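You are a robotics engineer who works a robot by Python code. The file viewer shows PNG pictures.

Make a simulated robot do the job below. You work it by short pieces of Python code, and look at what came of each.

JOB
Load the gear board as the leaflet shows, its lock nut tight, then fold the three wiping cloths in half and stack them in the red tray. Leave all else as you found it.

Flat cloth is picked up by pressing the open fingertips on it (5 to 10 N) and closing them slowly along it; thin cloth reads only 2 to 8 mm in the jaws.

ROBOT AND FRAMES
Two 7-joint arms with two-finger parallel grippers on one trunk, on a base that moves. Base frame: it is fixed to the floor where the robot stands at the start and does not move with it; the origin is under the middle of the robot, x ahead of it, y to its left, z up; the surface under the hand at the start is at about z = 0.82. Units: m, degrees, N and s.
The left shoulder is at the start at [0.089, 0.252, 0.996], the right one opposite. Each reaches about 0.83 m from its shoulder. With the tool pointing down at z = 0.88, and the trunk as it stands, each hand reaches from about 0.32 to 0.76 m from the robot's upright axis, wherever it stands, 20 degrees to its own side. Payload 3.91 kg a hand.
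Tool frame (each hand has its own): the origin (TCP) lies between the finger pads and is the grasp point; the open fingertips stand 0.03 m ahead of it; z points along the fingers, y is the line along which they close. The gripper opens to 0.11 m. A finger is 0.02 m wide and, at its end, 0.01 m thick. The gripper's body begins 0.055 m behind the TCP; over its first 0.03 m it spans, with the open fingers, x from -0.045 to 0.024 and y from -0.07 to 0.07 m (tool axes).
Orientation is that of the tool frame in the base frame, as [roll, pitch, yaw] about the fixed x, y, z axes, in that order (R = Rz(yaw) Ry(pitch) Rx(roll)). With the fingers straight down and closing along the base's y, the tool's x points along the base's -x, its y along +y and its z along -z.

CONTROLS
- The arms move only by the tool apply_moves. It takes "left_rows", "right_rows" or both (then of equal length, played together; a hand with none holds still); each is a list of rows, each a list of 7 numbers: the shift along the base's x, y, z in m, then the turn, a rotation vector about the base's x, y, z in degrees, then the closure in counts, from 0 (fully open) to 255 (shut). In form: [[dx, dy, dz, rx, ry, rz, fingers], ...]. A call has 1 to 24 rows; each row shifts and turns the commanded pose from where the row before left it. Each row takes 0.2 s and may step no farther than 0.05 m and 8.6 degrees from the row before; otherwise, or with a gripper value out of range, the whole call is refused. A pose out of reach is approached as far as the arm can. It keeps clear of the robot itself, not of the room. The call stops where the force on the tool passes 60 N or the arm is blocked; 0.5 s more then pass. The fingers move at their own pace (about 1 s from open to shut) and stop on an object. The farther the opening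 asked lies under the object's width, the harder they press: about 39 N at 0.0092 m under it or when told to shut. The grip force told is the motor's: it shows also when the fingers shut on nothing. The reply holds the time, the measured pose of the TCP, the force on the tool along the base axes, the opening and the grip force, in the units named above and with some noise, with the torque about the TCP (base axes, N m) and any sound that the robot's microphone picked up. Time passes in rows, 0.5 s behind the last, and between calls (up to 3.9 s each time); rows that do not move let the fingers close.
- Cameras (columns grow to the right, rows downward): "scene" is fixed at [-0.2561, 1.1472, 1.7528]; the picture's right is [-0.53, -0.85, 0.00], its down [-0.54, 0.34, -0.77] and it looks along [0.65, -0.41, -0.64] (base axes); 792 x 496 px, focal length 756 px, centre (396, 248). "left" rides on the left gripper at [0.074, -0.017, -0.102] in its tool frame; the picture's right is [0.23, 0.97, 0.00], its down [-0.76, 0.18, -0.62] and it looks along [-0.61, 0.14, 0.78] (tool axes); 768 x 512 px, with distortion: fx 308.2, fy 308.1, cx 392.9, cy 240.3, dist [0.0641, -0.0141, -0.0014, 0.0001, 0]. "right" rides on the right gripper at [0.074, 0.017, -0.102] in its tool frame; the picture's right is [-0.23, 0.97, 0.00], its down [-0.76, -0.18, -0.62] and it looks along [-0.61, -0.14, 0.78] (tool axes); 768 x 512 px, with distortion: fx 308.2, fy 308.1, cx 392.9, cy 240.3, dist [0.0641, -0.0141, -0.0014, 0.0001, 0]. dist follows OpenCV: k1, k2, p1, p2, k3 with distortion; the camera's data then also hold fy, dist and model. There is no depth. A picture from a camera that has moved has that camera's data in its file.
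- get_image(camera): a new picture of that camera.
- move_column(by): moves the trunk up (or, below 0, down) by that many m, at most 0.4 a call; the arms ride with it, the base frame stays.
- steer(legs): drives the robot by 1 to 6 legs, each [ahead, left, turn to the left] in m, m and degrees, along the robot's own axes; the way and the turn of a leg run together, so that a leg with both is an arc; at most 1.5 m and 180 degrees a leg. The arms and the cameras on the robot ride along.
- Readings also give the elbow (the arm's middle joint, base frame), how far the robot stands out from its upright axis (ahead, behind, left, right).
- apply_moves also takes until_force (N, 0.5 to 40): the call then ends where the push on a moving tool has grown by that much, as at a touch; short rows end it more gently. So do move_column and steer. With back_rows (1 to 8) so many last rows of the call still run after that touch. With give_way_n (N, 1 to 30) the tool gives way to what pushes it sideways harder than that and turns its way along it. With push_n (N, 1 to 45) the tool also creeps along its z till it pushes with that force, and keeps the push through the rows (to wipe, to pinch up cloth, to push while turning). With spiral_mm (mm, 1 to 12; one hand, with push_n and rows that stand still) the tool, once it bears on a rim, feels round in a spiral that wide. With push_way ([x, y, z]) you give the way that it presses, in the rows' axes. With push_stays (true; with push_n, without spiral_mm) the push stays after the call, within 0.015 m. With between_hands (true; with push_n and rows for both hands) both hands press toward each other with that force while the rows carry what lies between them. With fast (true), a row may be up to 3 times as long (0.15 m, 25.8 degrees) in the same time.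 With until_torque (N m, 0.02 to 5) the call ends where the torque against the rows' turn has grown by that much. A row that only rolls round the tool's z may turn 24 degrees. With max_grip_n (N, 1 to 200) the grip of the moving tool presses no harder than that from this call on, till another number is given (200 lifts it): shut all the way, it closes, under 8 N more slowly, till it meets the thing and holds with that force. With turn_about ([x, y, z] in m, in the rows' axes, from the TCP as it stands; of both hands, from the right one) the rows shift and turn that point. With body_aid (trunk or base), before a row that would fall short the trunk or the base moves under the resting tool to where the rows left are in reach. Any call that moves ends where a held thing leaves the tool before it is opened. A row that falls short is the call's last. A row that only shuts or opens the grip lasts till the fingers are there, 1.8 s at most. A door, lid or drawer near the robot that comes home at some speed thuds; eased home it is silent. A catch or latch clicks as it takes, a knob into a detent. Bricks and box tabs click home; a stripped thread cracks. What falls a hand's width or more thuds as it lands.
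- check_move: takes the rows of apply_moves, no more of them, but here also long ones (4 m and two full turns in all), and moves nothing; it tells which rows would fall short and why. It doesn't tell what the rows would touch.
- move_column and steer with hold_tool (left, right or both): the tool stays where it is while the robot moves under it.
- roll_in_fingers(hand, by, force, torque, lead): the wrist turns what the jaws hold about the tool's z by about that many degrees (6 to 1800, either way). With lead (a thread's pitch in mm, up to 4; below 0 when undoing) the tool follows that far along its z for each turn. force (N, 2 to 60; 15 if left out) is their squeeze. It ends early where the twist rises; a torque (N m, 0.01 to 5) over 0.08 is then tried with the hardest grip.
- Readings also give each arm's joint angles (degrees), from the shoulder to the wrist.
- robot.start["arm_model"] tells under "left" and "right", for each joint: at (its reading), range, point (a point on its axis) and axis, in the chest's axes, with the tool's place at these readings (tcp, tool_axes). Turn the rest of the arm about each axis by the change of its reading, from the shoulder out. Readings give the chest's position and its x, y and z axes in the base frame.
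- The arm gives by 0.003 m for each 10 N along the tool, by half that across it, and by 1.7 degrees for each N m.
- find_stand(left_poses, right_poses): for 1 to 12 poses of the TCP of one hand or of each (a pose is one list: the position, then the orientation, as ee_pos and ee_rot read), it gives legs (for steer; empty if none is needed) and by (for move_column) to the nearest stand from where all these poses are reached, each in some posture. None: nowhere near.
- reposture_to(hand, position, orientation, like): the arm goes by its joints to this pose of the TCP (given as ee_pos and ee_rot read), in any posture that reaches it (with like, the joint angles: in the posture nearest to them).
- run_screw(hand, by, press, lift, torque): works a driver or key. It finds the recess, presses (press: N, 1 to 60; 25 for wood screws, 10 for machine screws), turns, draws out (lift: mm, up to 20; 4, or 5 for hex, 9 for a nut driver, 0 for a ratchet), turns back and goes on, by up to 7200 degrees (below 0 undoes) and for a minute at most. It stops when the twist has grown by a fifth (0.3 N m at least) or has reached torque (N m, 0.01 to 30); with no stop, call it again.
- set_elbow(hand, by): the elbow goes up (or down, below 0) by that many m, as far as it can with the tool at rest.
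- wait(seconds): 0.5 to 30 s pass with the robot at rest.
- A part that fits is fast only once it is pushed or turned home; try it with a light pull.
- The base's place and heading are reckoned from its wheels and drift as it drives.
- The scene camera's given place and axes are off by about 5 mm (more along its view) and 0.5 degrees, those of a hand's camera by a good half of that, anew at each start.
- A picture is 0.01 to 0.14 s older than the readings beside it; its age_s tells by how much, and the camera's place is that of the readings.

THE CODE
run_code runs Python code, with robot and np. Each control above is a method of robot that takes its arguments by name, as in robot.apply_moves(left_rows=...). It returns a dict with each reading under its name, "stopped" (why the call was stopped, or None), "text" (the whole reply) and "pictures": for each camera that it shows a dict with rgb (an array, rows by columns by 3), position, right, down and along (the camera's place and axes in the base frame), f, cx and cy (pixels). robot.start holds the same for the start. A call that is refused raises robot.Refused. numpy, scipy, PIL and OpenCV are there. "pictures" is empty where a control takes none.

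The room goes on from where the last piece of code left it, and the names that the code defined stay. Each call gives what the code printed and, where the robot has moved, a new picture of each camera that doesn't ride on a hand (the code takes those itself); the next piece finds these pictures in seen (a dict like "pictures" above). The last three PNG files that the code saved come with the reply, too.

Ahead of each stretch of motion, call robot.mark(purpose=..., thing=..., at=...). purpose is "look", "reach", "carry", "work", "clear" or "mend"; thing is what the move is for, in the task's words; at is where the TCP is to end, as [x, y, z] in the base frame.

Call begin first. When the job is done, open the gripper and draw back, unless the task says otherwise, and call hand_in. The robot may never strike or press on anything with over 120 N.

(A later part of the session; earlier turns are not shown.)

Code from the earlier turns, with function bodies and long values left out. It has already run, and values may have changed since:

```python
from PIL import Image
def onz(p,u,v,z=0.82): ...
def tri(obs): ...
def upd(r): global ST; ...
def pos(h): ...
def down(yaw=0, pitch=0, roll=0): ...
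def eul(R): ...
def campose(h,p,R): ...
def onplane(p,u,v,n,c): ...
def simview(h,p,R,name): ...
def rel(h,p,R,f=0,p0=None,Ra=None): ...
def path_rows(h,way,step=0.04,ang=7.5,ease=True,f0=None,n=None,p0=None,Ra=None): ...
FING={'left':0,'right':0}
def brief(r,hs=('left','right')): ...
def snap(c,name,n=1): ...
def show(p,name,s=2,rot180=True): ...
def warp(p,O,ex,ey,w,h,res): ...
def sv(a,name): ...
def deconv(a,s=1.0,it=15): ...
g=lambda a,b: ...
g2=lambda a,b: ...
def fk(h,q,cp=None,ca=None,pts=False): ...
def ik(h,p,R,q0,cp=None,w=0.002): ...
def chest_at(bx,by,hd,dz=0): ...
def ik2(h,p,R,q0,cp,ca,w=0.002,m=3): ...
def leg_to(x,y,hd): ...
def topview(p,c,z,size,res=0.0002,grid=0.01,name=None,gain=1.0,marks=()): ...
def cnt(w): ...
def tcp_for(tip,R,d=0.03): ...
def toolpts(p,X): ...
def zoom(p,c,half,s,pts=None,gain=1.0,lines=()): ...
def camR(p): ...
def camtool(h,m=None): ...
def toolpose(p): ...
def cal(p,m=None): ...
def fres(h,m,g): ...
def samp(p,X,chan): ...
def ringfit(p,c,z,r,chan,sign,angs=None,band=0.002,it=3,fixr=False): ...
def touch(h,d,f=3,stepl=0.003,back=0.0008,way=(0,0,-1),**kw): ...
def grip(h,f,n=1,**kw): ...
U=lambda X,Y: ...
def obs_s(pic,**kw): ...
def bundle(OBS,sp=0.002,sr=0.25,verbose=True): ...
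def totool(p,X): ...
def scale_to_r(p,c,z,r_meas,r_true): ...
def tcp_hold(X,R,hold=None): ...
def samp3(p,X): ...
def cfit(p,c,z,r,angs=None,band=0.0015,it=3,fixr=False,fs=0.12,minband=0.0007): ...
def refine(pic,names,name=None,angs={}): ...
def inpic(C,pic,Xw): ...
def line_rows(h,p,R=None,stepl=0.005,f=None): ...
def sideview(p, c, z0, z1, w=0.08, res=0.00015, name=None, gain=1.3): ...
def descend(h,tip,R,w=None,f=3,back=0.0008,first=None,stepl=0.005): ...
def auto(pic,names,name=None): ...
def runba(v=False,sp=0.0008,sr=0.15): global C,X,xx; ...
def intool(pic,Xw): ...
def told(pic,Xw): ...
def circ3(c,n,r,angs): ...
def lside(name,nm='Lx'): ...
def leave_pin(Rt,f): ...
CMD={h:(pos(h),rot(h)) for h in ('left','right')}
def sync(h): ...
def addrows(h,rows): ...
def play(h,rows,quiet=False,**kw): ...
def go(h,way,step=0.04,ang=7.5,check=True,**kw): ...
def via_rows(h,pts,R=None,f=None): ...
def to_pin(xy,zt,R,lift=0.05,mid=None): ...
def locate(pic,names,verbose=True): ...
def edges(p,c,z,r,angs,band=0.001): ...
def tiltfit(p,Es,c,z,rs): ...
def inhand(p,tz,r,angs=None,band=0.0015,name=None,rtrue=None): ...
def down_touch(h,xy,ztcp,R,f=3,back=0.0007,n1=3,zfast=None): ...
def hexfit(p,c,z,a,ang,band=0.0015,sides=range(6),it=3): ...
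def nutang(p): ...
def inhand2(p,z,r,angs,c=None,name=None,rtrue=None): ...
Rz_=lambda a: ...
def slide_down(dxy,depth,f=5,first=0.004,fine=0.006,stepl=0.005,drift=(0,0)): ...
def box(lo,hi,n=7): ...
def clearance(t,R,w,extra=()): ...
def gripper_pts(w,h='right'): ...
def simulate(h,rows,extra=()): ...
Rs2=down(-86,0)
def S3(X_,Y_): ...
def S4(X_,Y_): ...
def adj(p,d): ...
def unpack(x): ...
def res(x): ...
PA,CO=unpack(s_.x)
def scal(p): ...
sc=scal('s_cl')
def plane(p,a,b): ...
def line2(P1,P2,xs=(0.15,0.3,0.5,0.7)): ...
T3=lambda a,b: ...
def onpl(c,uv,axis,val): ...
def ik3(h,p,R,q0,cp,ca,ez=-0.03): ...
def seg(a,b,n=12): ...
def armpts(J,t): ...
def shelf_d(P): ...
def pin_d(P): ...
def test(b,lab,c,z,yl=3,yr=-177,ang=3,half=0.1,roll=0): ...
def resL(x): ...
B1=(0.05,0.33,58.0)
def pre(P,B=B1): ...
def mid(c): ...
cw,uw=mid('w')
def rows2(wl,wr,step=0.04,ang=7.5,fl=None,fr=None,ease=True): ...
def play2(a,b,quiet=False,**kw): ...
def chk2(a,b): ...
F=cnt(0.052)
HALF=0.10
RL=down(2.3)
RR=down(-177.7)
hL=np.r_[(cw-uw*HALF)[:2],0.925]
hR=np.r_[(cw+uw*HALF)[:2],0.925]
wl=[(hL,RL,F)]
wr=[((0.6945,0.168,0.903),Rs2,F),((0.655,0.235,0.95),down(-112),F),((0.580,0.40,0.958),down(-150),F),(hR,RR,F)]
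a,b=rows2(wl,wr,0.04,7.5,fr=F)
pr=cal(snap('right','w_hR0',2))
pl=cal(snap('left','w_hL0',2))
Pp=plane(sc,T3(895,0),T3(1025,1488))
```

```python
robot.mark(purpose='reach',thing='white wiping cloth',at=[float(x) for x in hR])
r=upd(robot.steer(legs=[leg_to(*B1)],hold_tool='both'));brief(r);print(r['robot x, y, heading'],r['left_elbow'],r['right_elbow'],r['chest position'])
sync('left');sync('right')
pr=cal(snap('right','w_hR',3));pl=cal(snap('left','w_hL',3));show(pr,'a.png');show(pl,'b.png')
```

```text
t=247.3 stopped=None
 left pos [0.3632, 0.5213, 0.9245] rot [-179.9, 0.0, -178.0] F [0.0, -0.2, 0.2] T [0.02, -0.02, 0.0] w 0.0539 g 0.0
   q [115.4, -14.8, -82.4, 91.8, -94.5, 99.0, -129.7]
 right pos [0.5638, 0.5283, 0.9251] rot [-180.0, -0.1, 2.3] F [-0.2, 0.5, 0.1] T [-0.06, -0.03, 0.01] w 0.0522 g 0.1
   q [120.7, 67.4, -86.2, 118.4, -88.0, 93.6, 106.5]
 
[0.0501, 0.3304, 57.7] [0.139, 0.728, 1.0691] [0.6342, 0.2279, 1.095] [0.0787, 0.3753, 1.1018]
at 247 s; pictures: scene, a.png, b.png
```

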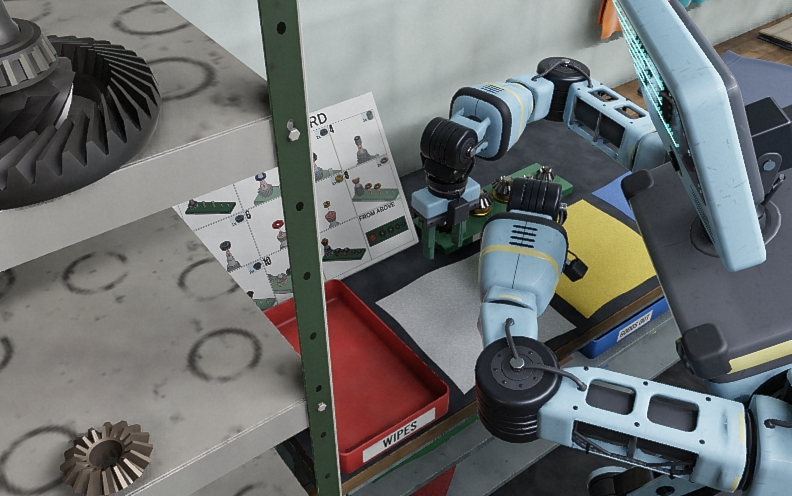

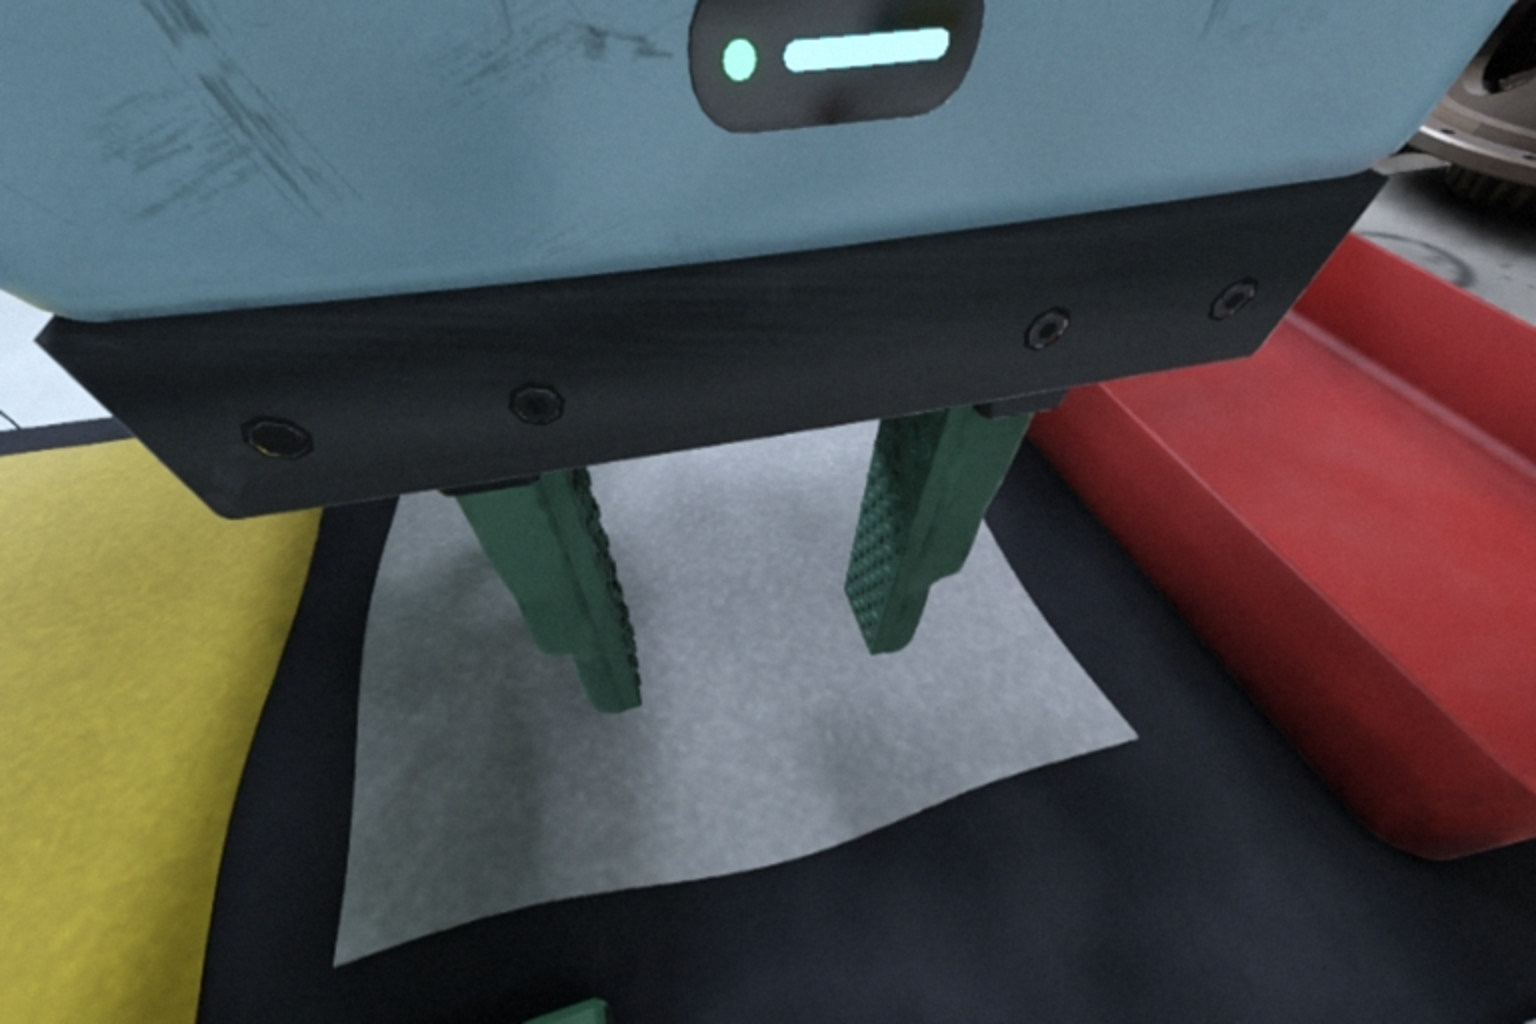

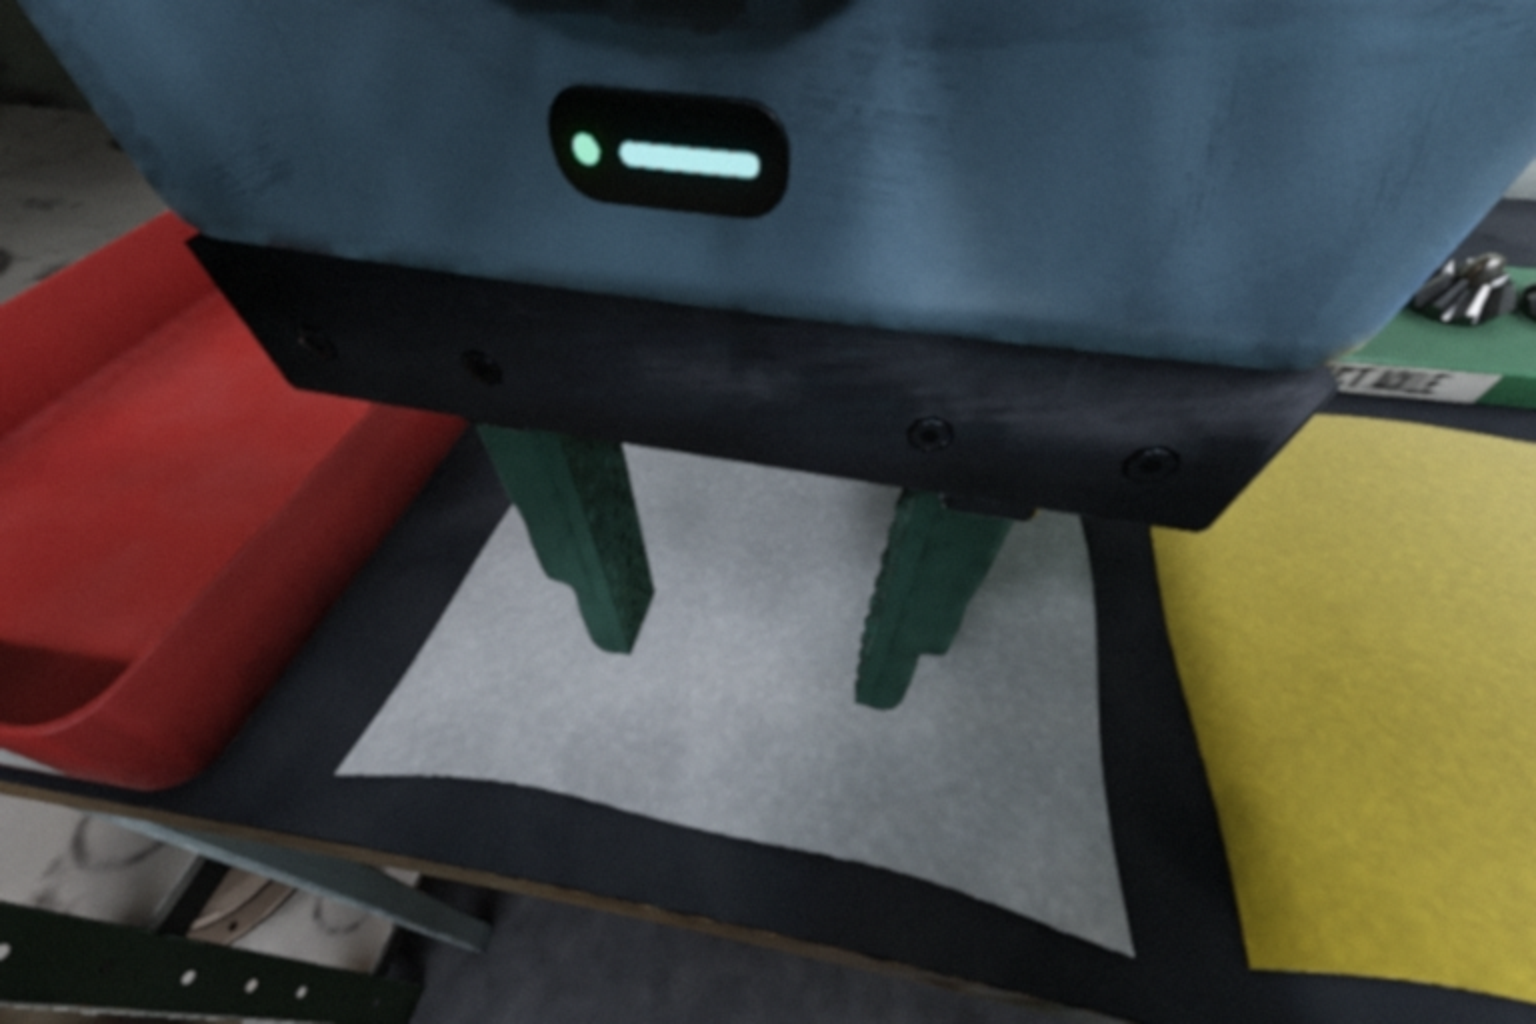

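```python
cF=[onz(pr,*U(*xy),0.8215) for xy in [(334,967),(1138,738)]];cN=[onz(pl,*U(*xy),0.8215) for xy in [(1135,957),(335,774)]]
print('far',cF,np.linalg.norm(cF[0]-cF[1]),'near',cN,np.linalg.norm(cN[0]-cN[1]))
print('model far',CO['wFR'],CO['wFL'],'near',CO['wNR'],CO['wNL'])
a=topview(pr,(0.52,0.60),0.8215,(0.26,0.48),0.0004,0.01,'a.png',1.2,[(cw[0]+uw[0]*HALF,cw[1]+uw[1]*HALF,0.003)])
b=topview(pl,(0.40,0.60),0.8215,(0.26,0.48),0.0004,0.01,'b.png',1.2,[(cw[0]-uw[0]*HALF,cw[1]-uw[1]*HALF,0.003)])
```

```text
far [array([0.5964, 0.4087, 0.8215]), array([0.5832, 0.6563, 0.8215])] 0.24787603326926444 near [array([0.3353, 0.4051, 0.8215]), array([0.3217, 0.653 , 0.8215])] 0.2482124775671506
model far [0.5944 0.4087 0.8215] [0.5811 0.6568 0.8215] near [0.3434 0.3991 0.8215] [0.3299 0.6473 0.8215]
at 247 s; pictures: a.png, b.png
```

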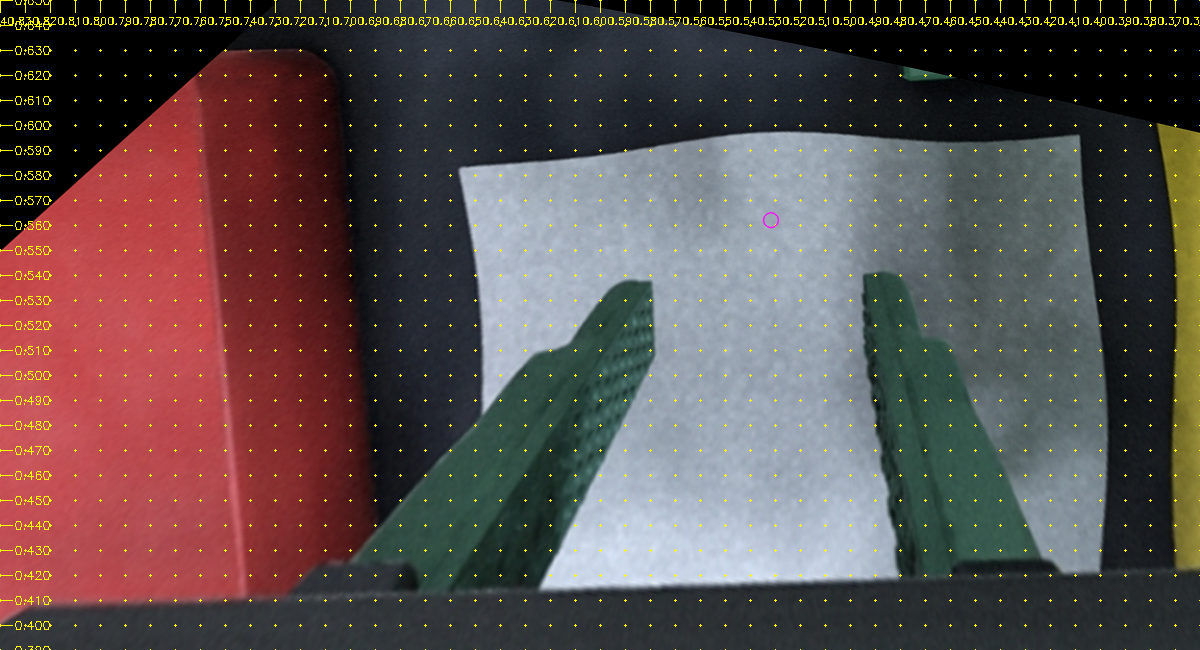

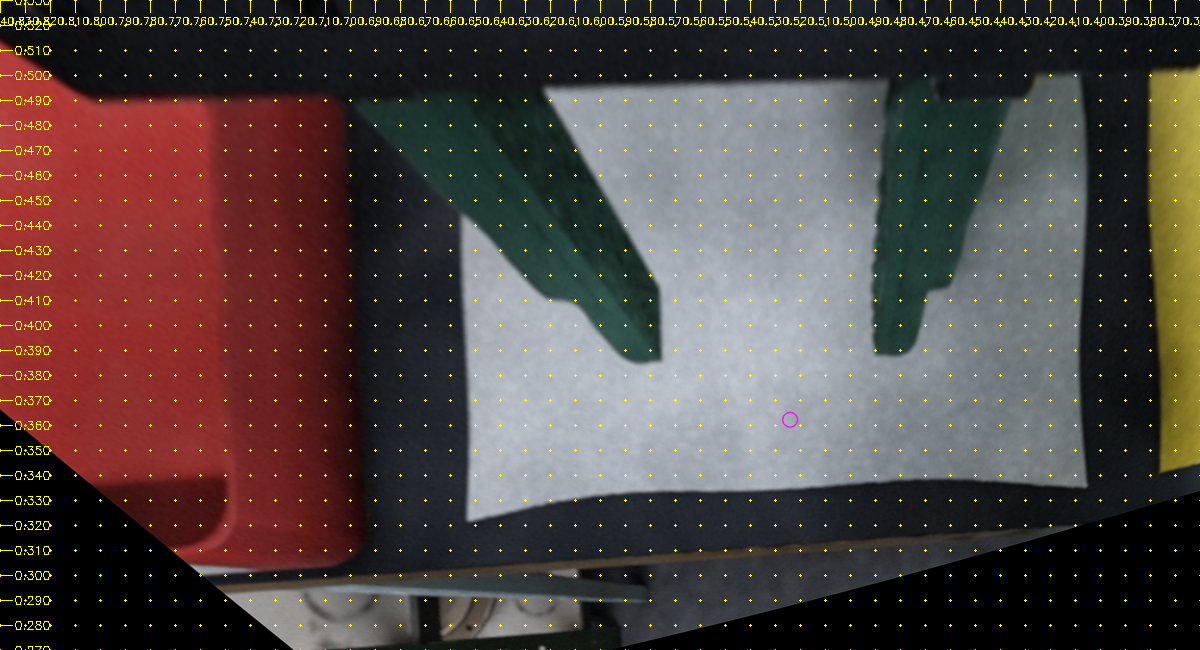

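```python
gL=np.array([0.360,0.5298,0.858]);gR=np.array([0.568,0.530,0.858])
robot.mark(purpose='reach',thing='white wiping cloth',at=[0.568,0.530,0.852])
a,b=rows2([(gL,RL,F)],[(gR,RR,F)],0.025)
print(len(a),chk2(a,b))
r=play2(a,b)
def pinch(w0=0.052,push=7,still=4,st=0.0065):
    z=lambda f:[0.0]*6+[float(f)]
    rows=[z(cnt(w0))]*still+[z(cnt(w)) for w in np.arange(w0-st,0.004,-st)]+[z(255)]*2
    return play2(rows,rows,push_n=push)
robot.mark(purpose='work',thing='white wiping cloth',at=[0.568,0.530,0.850])
r=pinch()
pr=cal(snap('right','w_gR',2));pl=cal(snap('left','w_gL',2));show(pr,'a.png');show(pl,'b.png')
```

```text
4 every row is in reach
t=248.6 stopped=None
 left pos [0.3597, 0.5295, 0.8586] rot [-179.9, 0.0, -178.0] F [0.0, -0.3, 0.0] T [0.04, -0.02, 0.0] w 0.0539 g 0.0
   q [110.1, -12.7, -89.3, 92.3, -99.8, 93.3, -131.0]
 right pos [0.5679, 0.5302, 0.8573] rot [179.9, -0.1, 2.4] F [-0.5, 0.2, 0.0] T [-0.03, -0.07, 0.01] w 0.0522 g 0.1
   q [112.9, 67.0, -89.1, 117.1, -95.5, 86.1, 105.6]
 left joints allow a turn about the tool's z of: [40.0, -310.0] | right joints allow a turn about the tool's z of: [60.0, -270.0]
   left off cmd [-0.3 -0.3  0.6] elbow [0.129, 0.7342, 1.0359]
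   right off cmd [-0.1  0.2 -0.7] elbow [0.633, 0.2299, 1.072]
t=252.1 stopped=None
 left pos [0.3598, 0.5293, 0.85] rot [179.7, 0.1, -177.7] F [0.4, 1.0, 6.4] T [0.01, -0.01, 0.01] w 0.0026 g 31.6
   q [109.5, -12.9, -90.3, 92.0, -100.7, 92.7, -130.7]
 right pos [0.567, 0.5307, 0.8509] rot [179.9, -0.3, 2.2] F [-1.5, -0.2, 6.5] T [-0.05, -0.08, -0.04] w 0.0026 g 37.3
   q [111.9, 66.7, -89.2, 116.8, -96.3, 85.4, 105.9]
 left joints allow a turn about the tool's z of: [40.0, -310.0] | right joints allow a turn about the tool's z of: [60.0, -270.0]
   left off cmd [0. 0. 0.] elbow [0.129, 0.733, 1.032]
   right off cmd [0. 0. 0.] elbow [0.633, 0.2309, 1.0692]
at 252 s; pictures: scene, a.png, b.png
```

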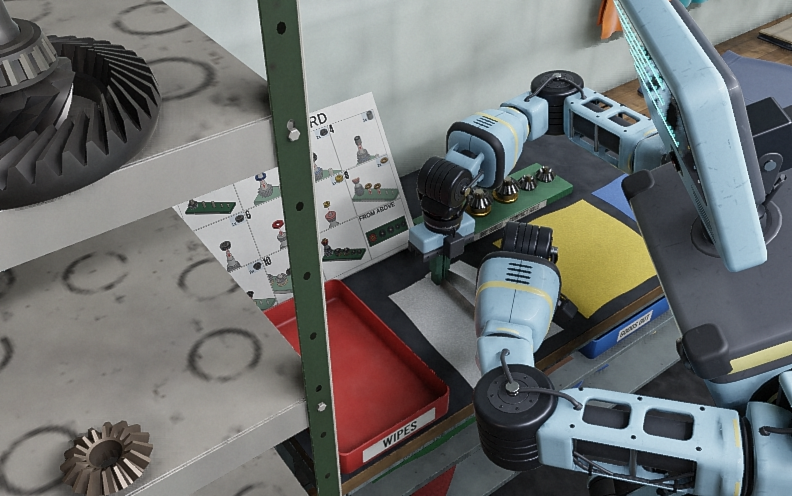

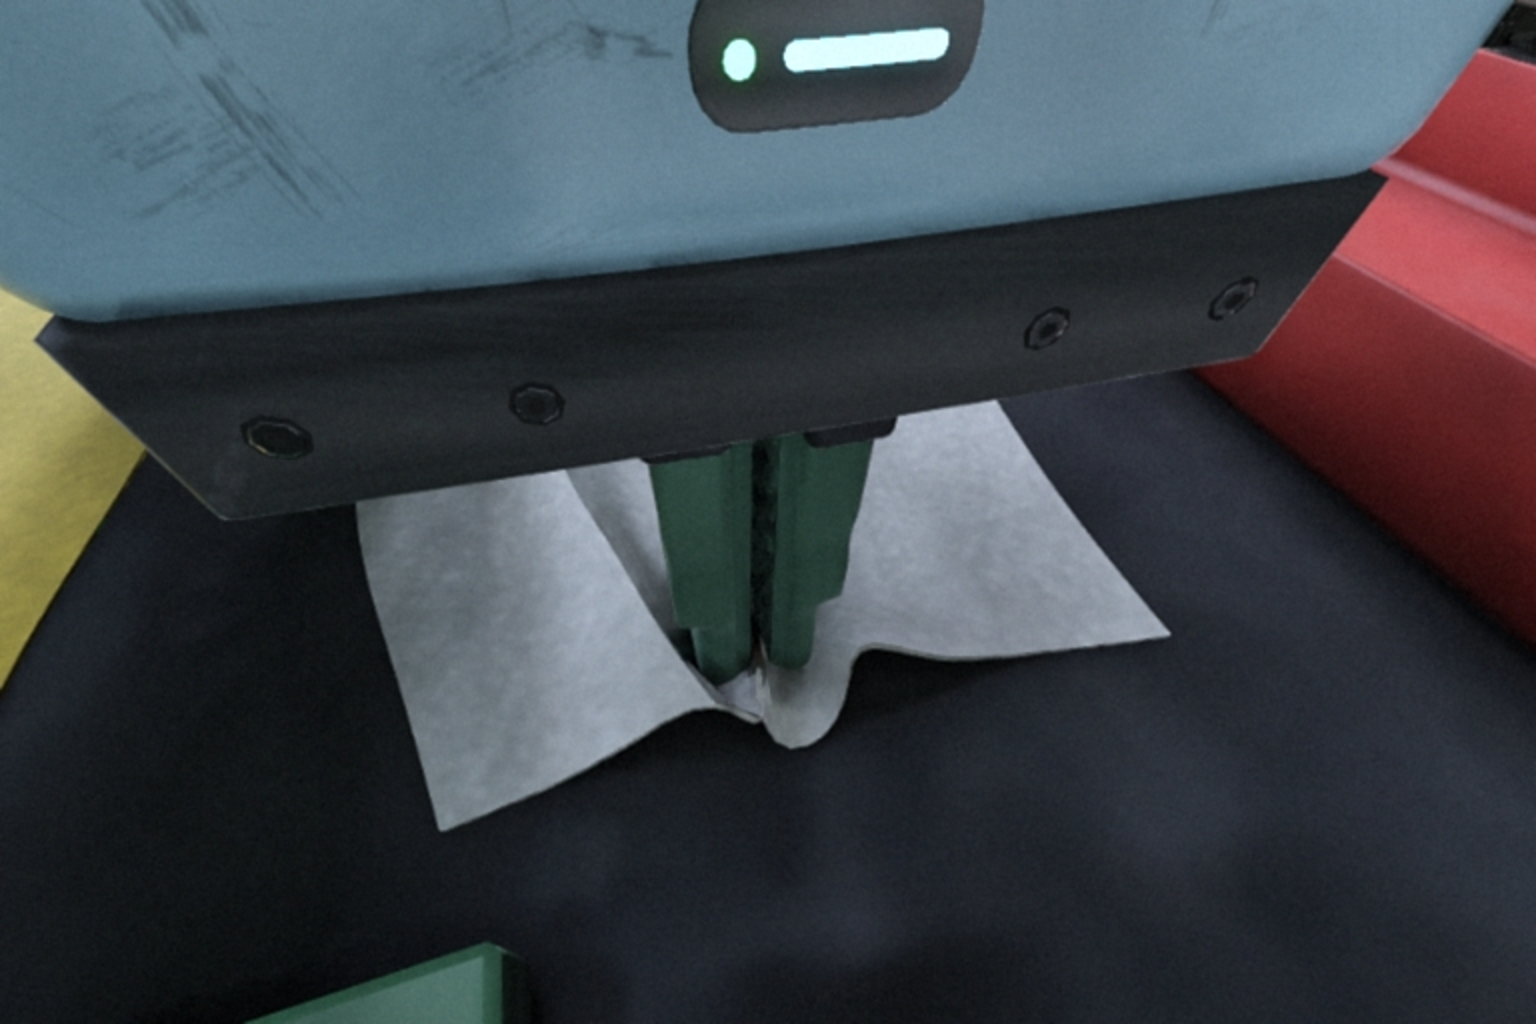

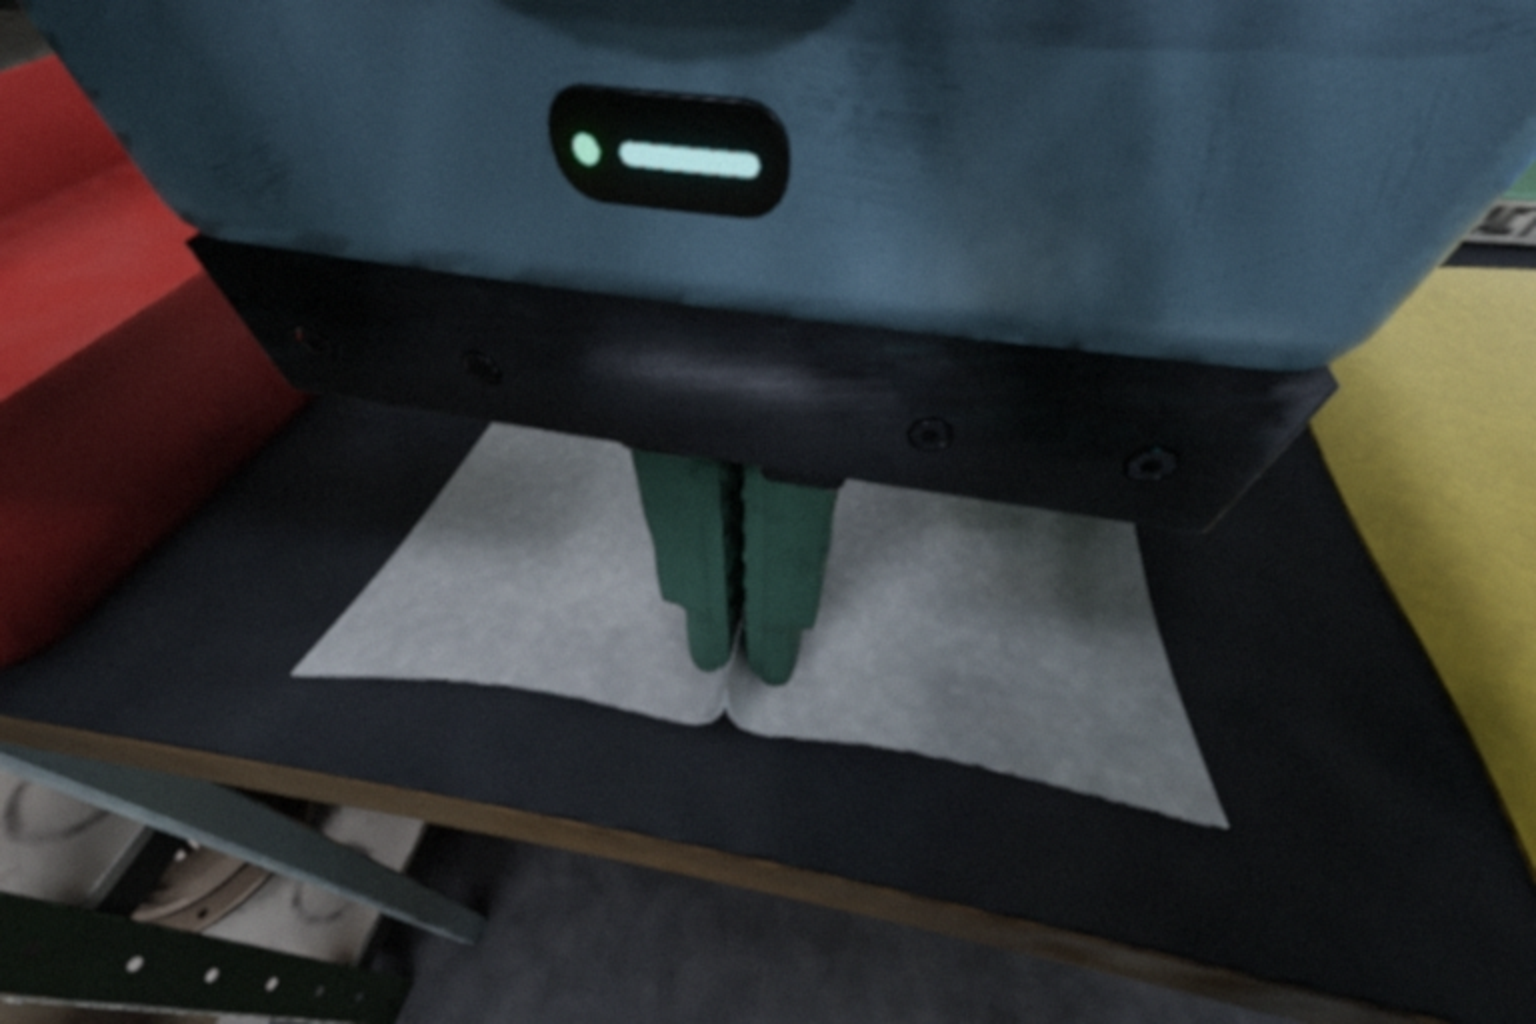

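```python
def crop2(p,box,s=6,g=1.6):
    im=Image.fromarray(np.clip(p['rgb'].astype(float)*g,0,255).astype(np.uint8)).rotate(180);x0,y0,x1,y1=[v//2 for v in box]
    return np.array(im.crop((x0,y0,x1,y1)).resize(((x1-x0)*s,(y1-y0)*s),Image.BICUBIC))
sv(np.concatenate([crop2(pr,(620,540,920,800)),crop2(pl,(590,540,890,800))],1),'a.png')
print([onz(pr,*U(*xy),0.8215).round(4) for xy in [(440,831),(1171,633)]],[onz(pl,*U(*xy),0.8215).round(4) for xy in [(1229,827),(291,675)]])
s=snap('scene','s_w1',3);Image.fromarray(s['rgb']).crop((370,220,520,370)).resize((900,900),Image.BICUBIC).save('b.png')
```

```text
[array([0.5946, 0.4639, 0.8215]), array([0.5835, 0.6294, 0.8215])] [array([0.3441, 0.4273, 0.8215]), array([0.3241, 0.6332, 0.8215])]
at 252 s; pictures: a.png, b.png
```

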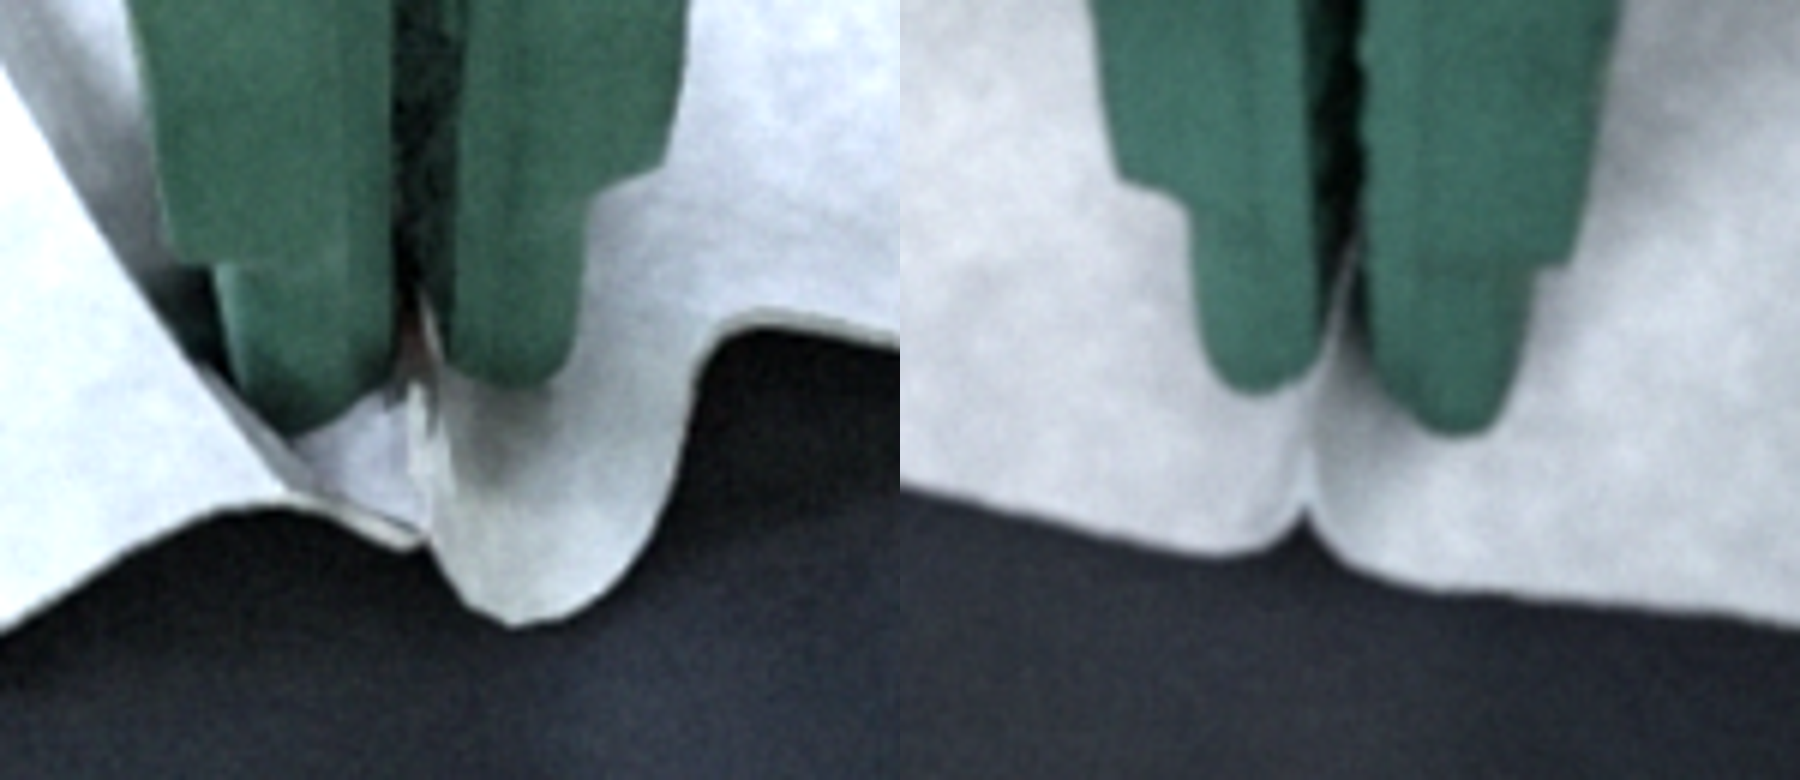

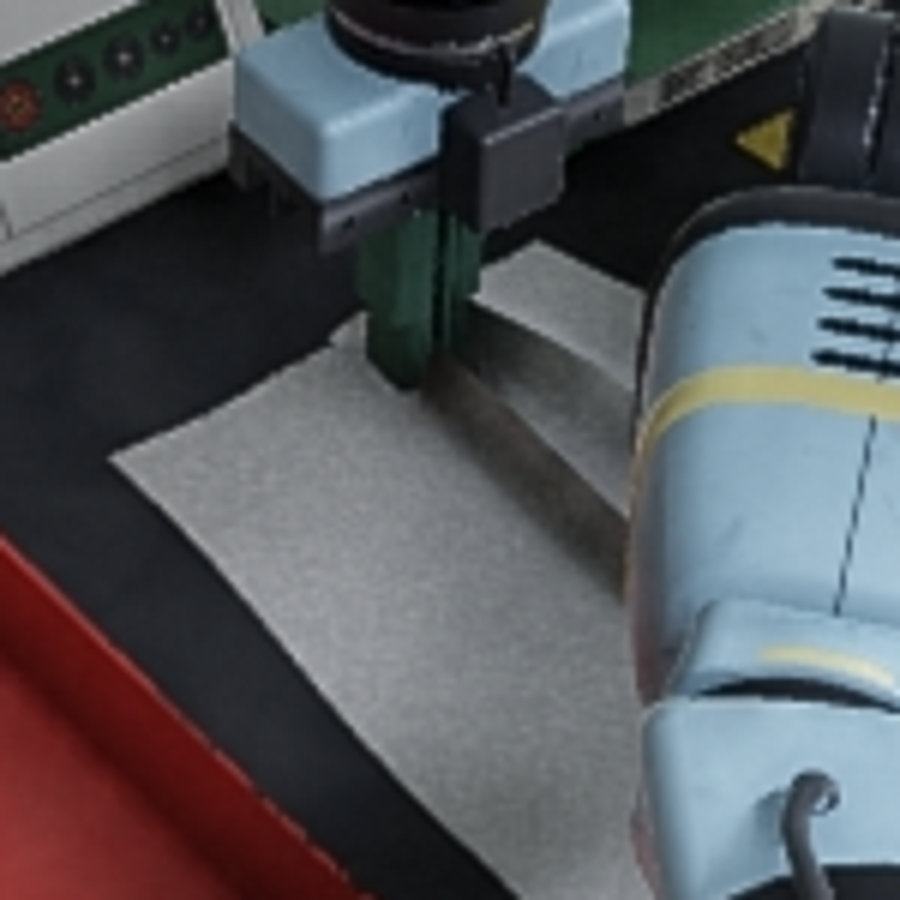

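```python
pL=CMD['left'][0].copy();pR=CMD['right'][0].copy()
robot.mark(purpose='work',thing='white wiping cloth',at=[0.567,0.55,1.0])
a,b=rows2([(pL+[0,0,0.09],RL,255),(pL+[-0.001,0.02,0.15],RL,255)],[(pR+[0,0,0.09],RR,255),(pR+[0,0.02,0.15],RR,255)],0.025)
print(len(a),chk2(a,b))
r=play2(a,b)
pr=cal(snap('right','w_lR',2));pl=cal(snap('left','w_lL',2));show(pr,'a.png');show(pl,'b.png')
```

```text
8 every row is in reach
t=254.2 stopped=None
 left pos [0.3592, 0.5495, 0.9979] rot [-180.0, -0.1, -177.6] F [2.4, 0.2, 0.2] T [-0.02, -0.03, 0.02] w 0.0026 g 31.2
   q [128.0, -11.2, -80.0, 90.2, -82.4, 98.5, -132.7]
 right pos [0.5671, 0.5503, 0.9977] rot [-179.8, 0.5, 2.2] F [-2.4, -0.2, -0.4] T [0.01, 0.0, 0.0] w 0.0026 g 36.4
   q [126.7, 62.2, -80.7, 111.6, -81.2, 102.4, 106.1]
 left joints allow a turn about the tool's z of: [40.0, -180.0] | right joints allow a turn about the tool's z of: [60.0, -270.0]
   left off cmd [ 0.4  0.2 -2.1] elbow [0.124, 0.7429, 1.1389]
   right off cmd [ 0.1 -0.4 -3.2] elbow [0.634, 0.2568, 1.1162]
at 254 s; pictures: scene, a.png, b.png
```

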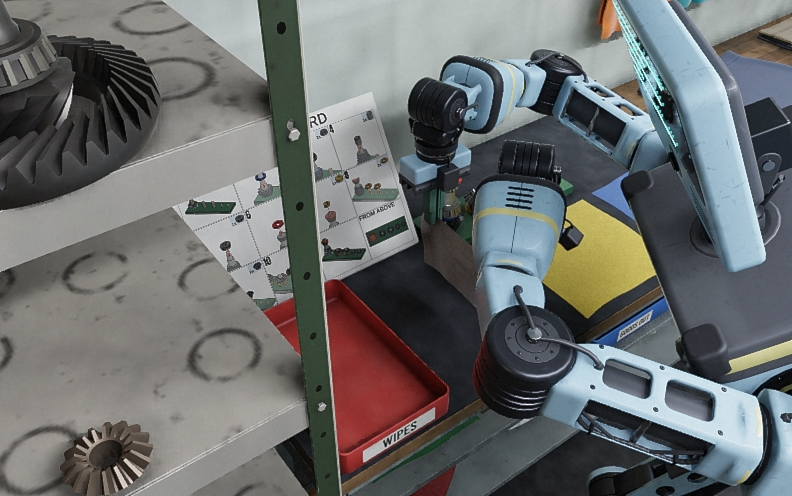

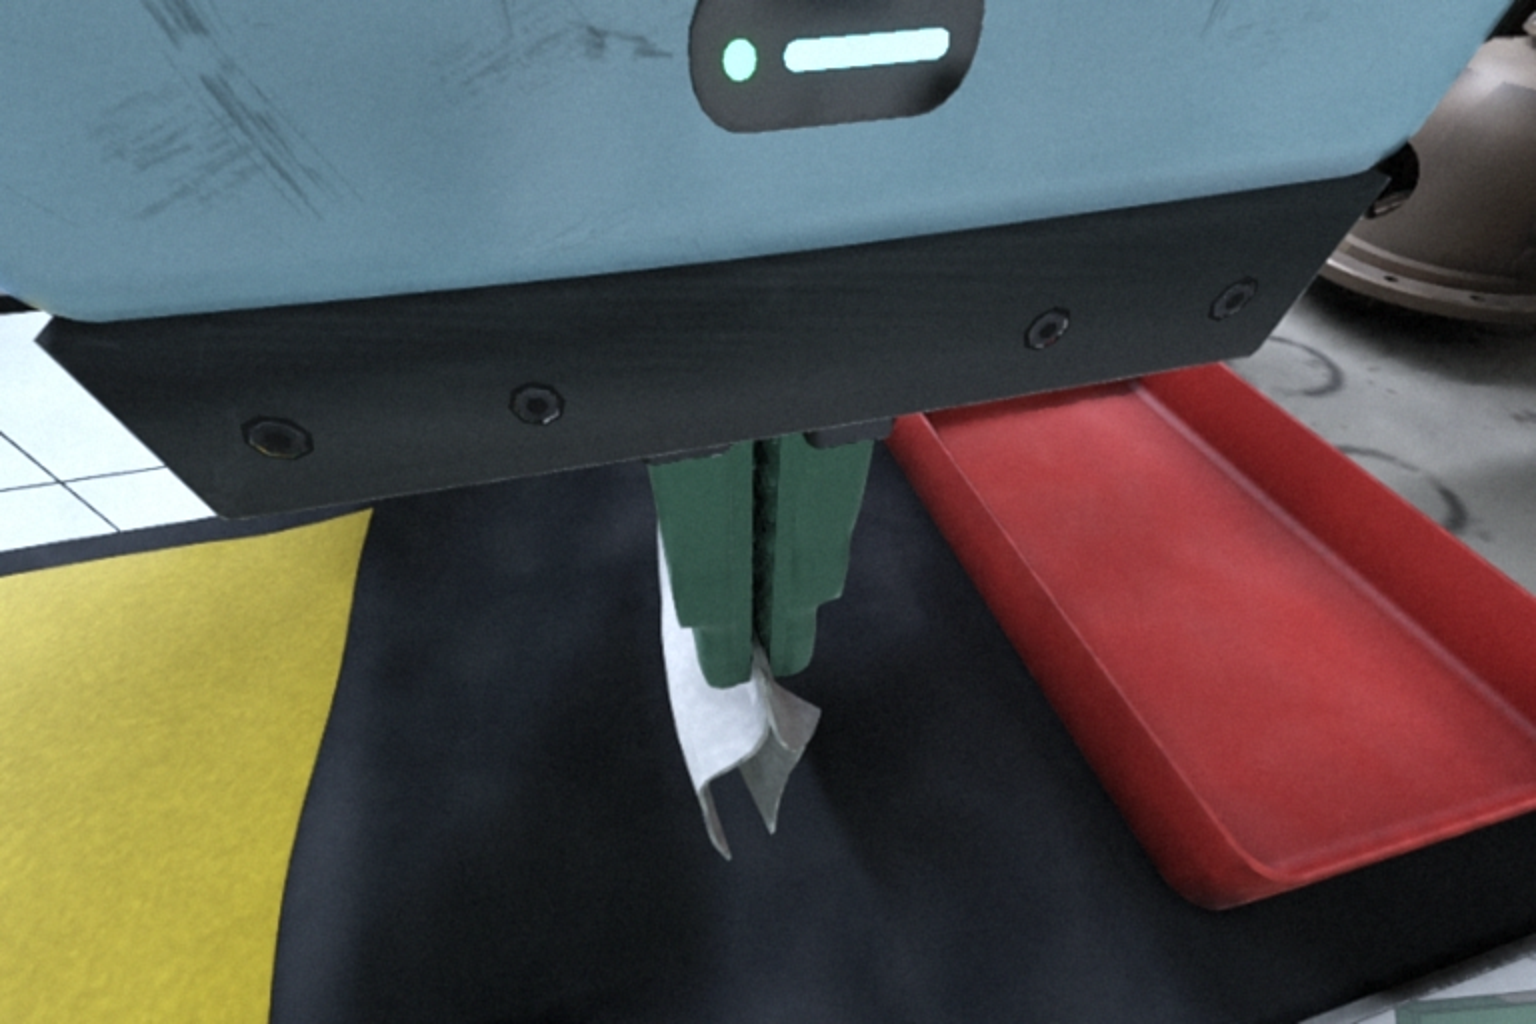

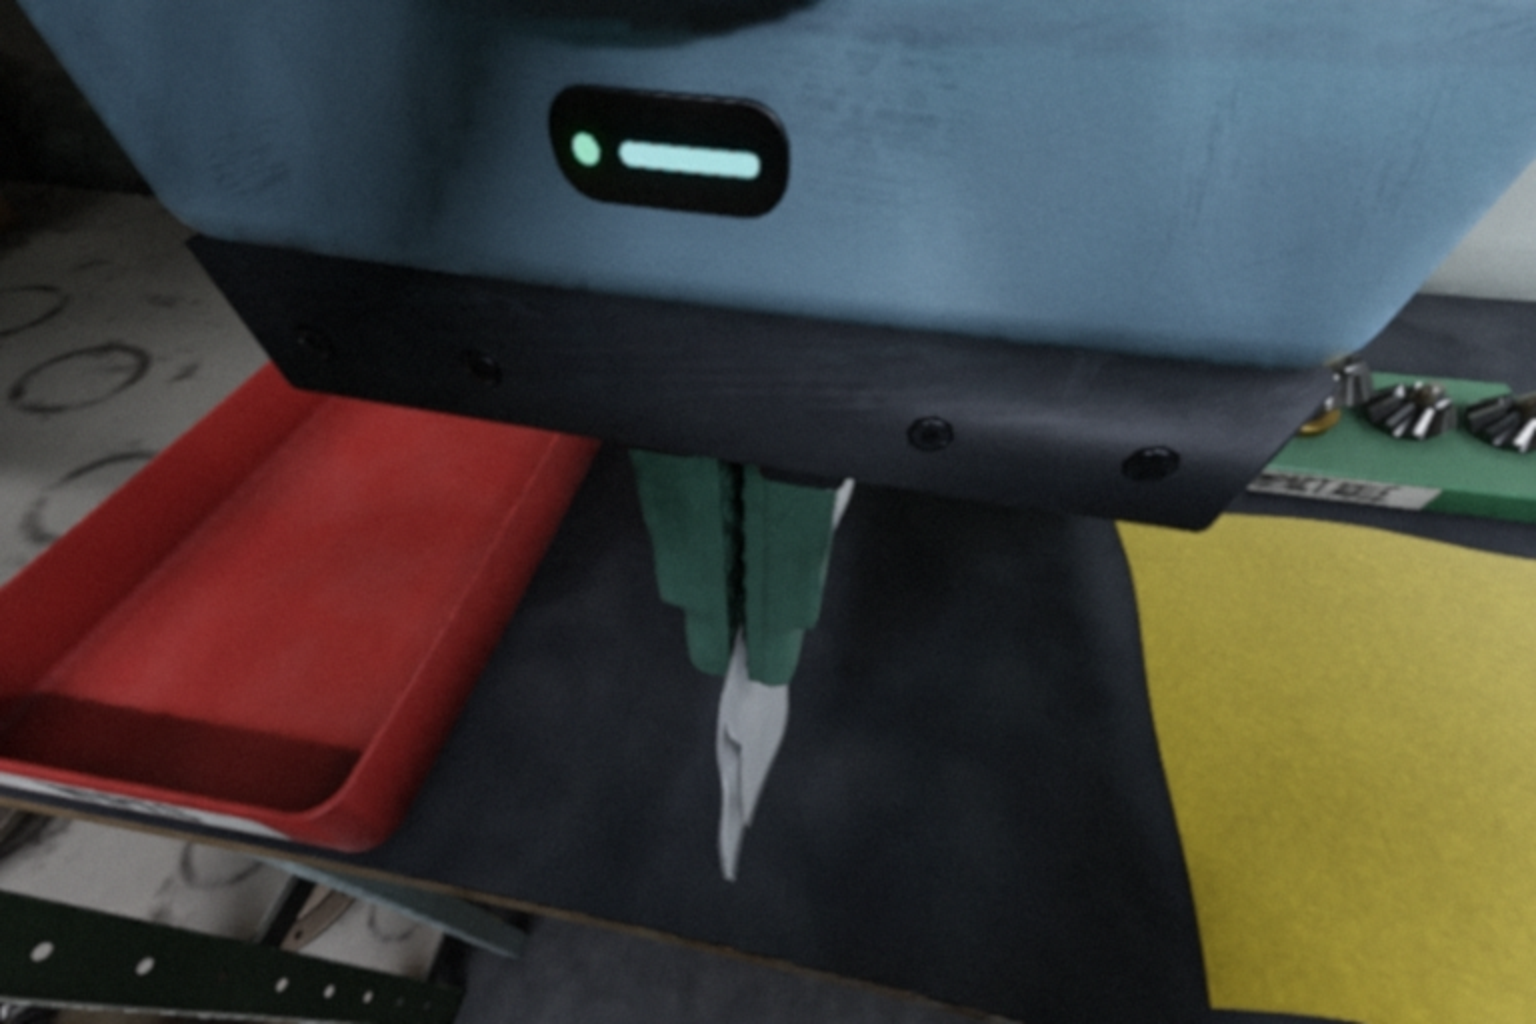

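```python
s=scal(snap('scene','s_w2',3));Image.fromarray(s['rgb']).crop((390,190,510,310)).resize((960,960),Image.BICUBIC).save('c.png')
for xy in [(772,833),(729,859)]: print(tri([(s,424,261),(pr,*U(*xy))]))
a=topview(pr,(0.47,0.80),0.867,(0.40,0.30),0.0005,0.02,None,1.2);b=topview(pl,(0.47,0.80),0.867,(0.40,0.30),0.0005,0.02,None,1.5)
sv(np.concatenate([a,b],1),'a.png')
```

```text
(array([0.5847, 0.5534, 0.8675]), [np.float64(0.001629223272096801), np.float64(0.001629223272096993)])
(array([0.5907, 0.5423, 0.8586]), [np.float64(0.003962383543762533), np.float64(0.003962383543762535)])
at 256 s; pictures: c.png, a.png
```

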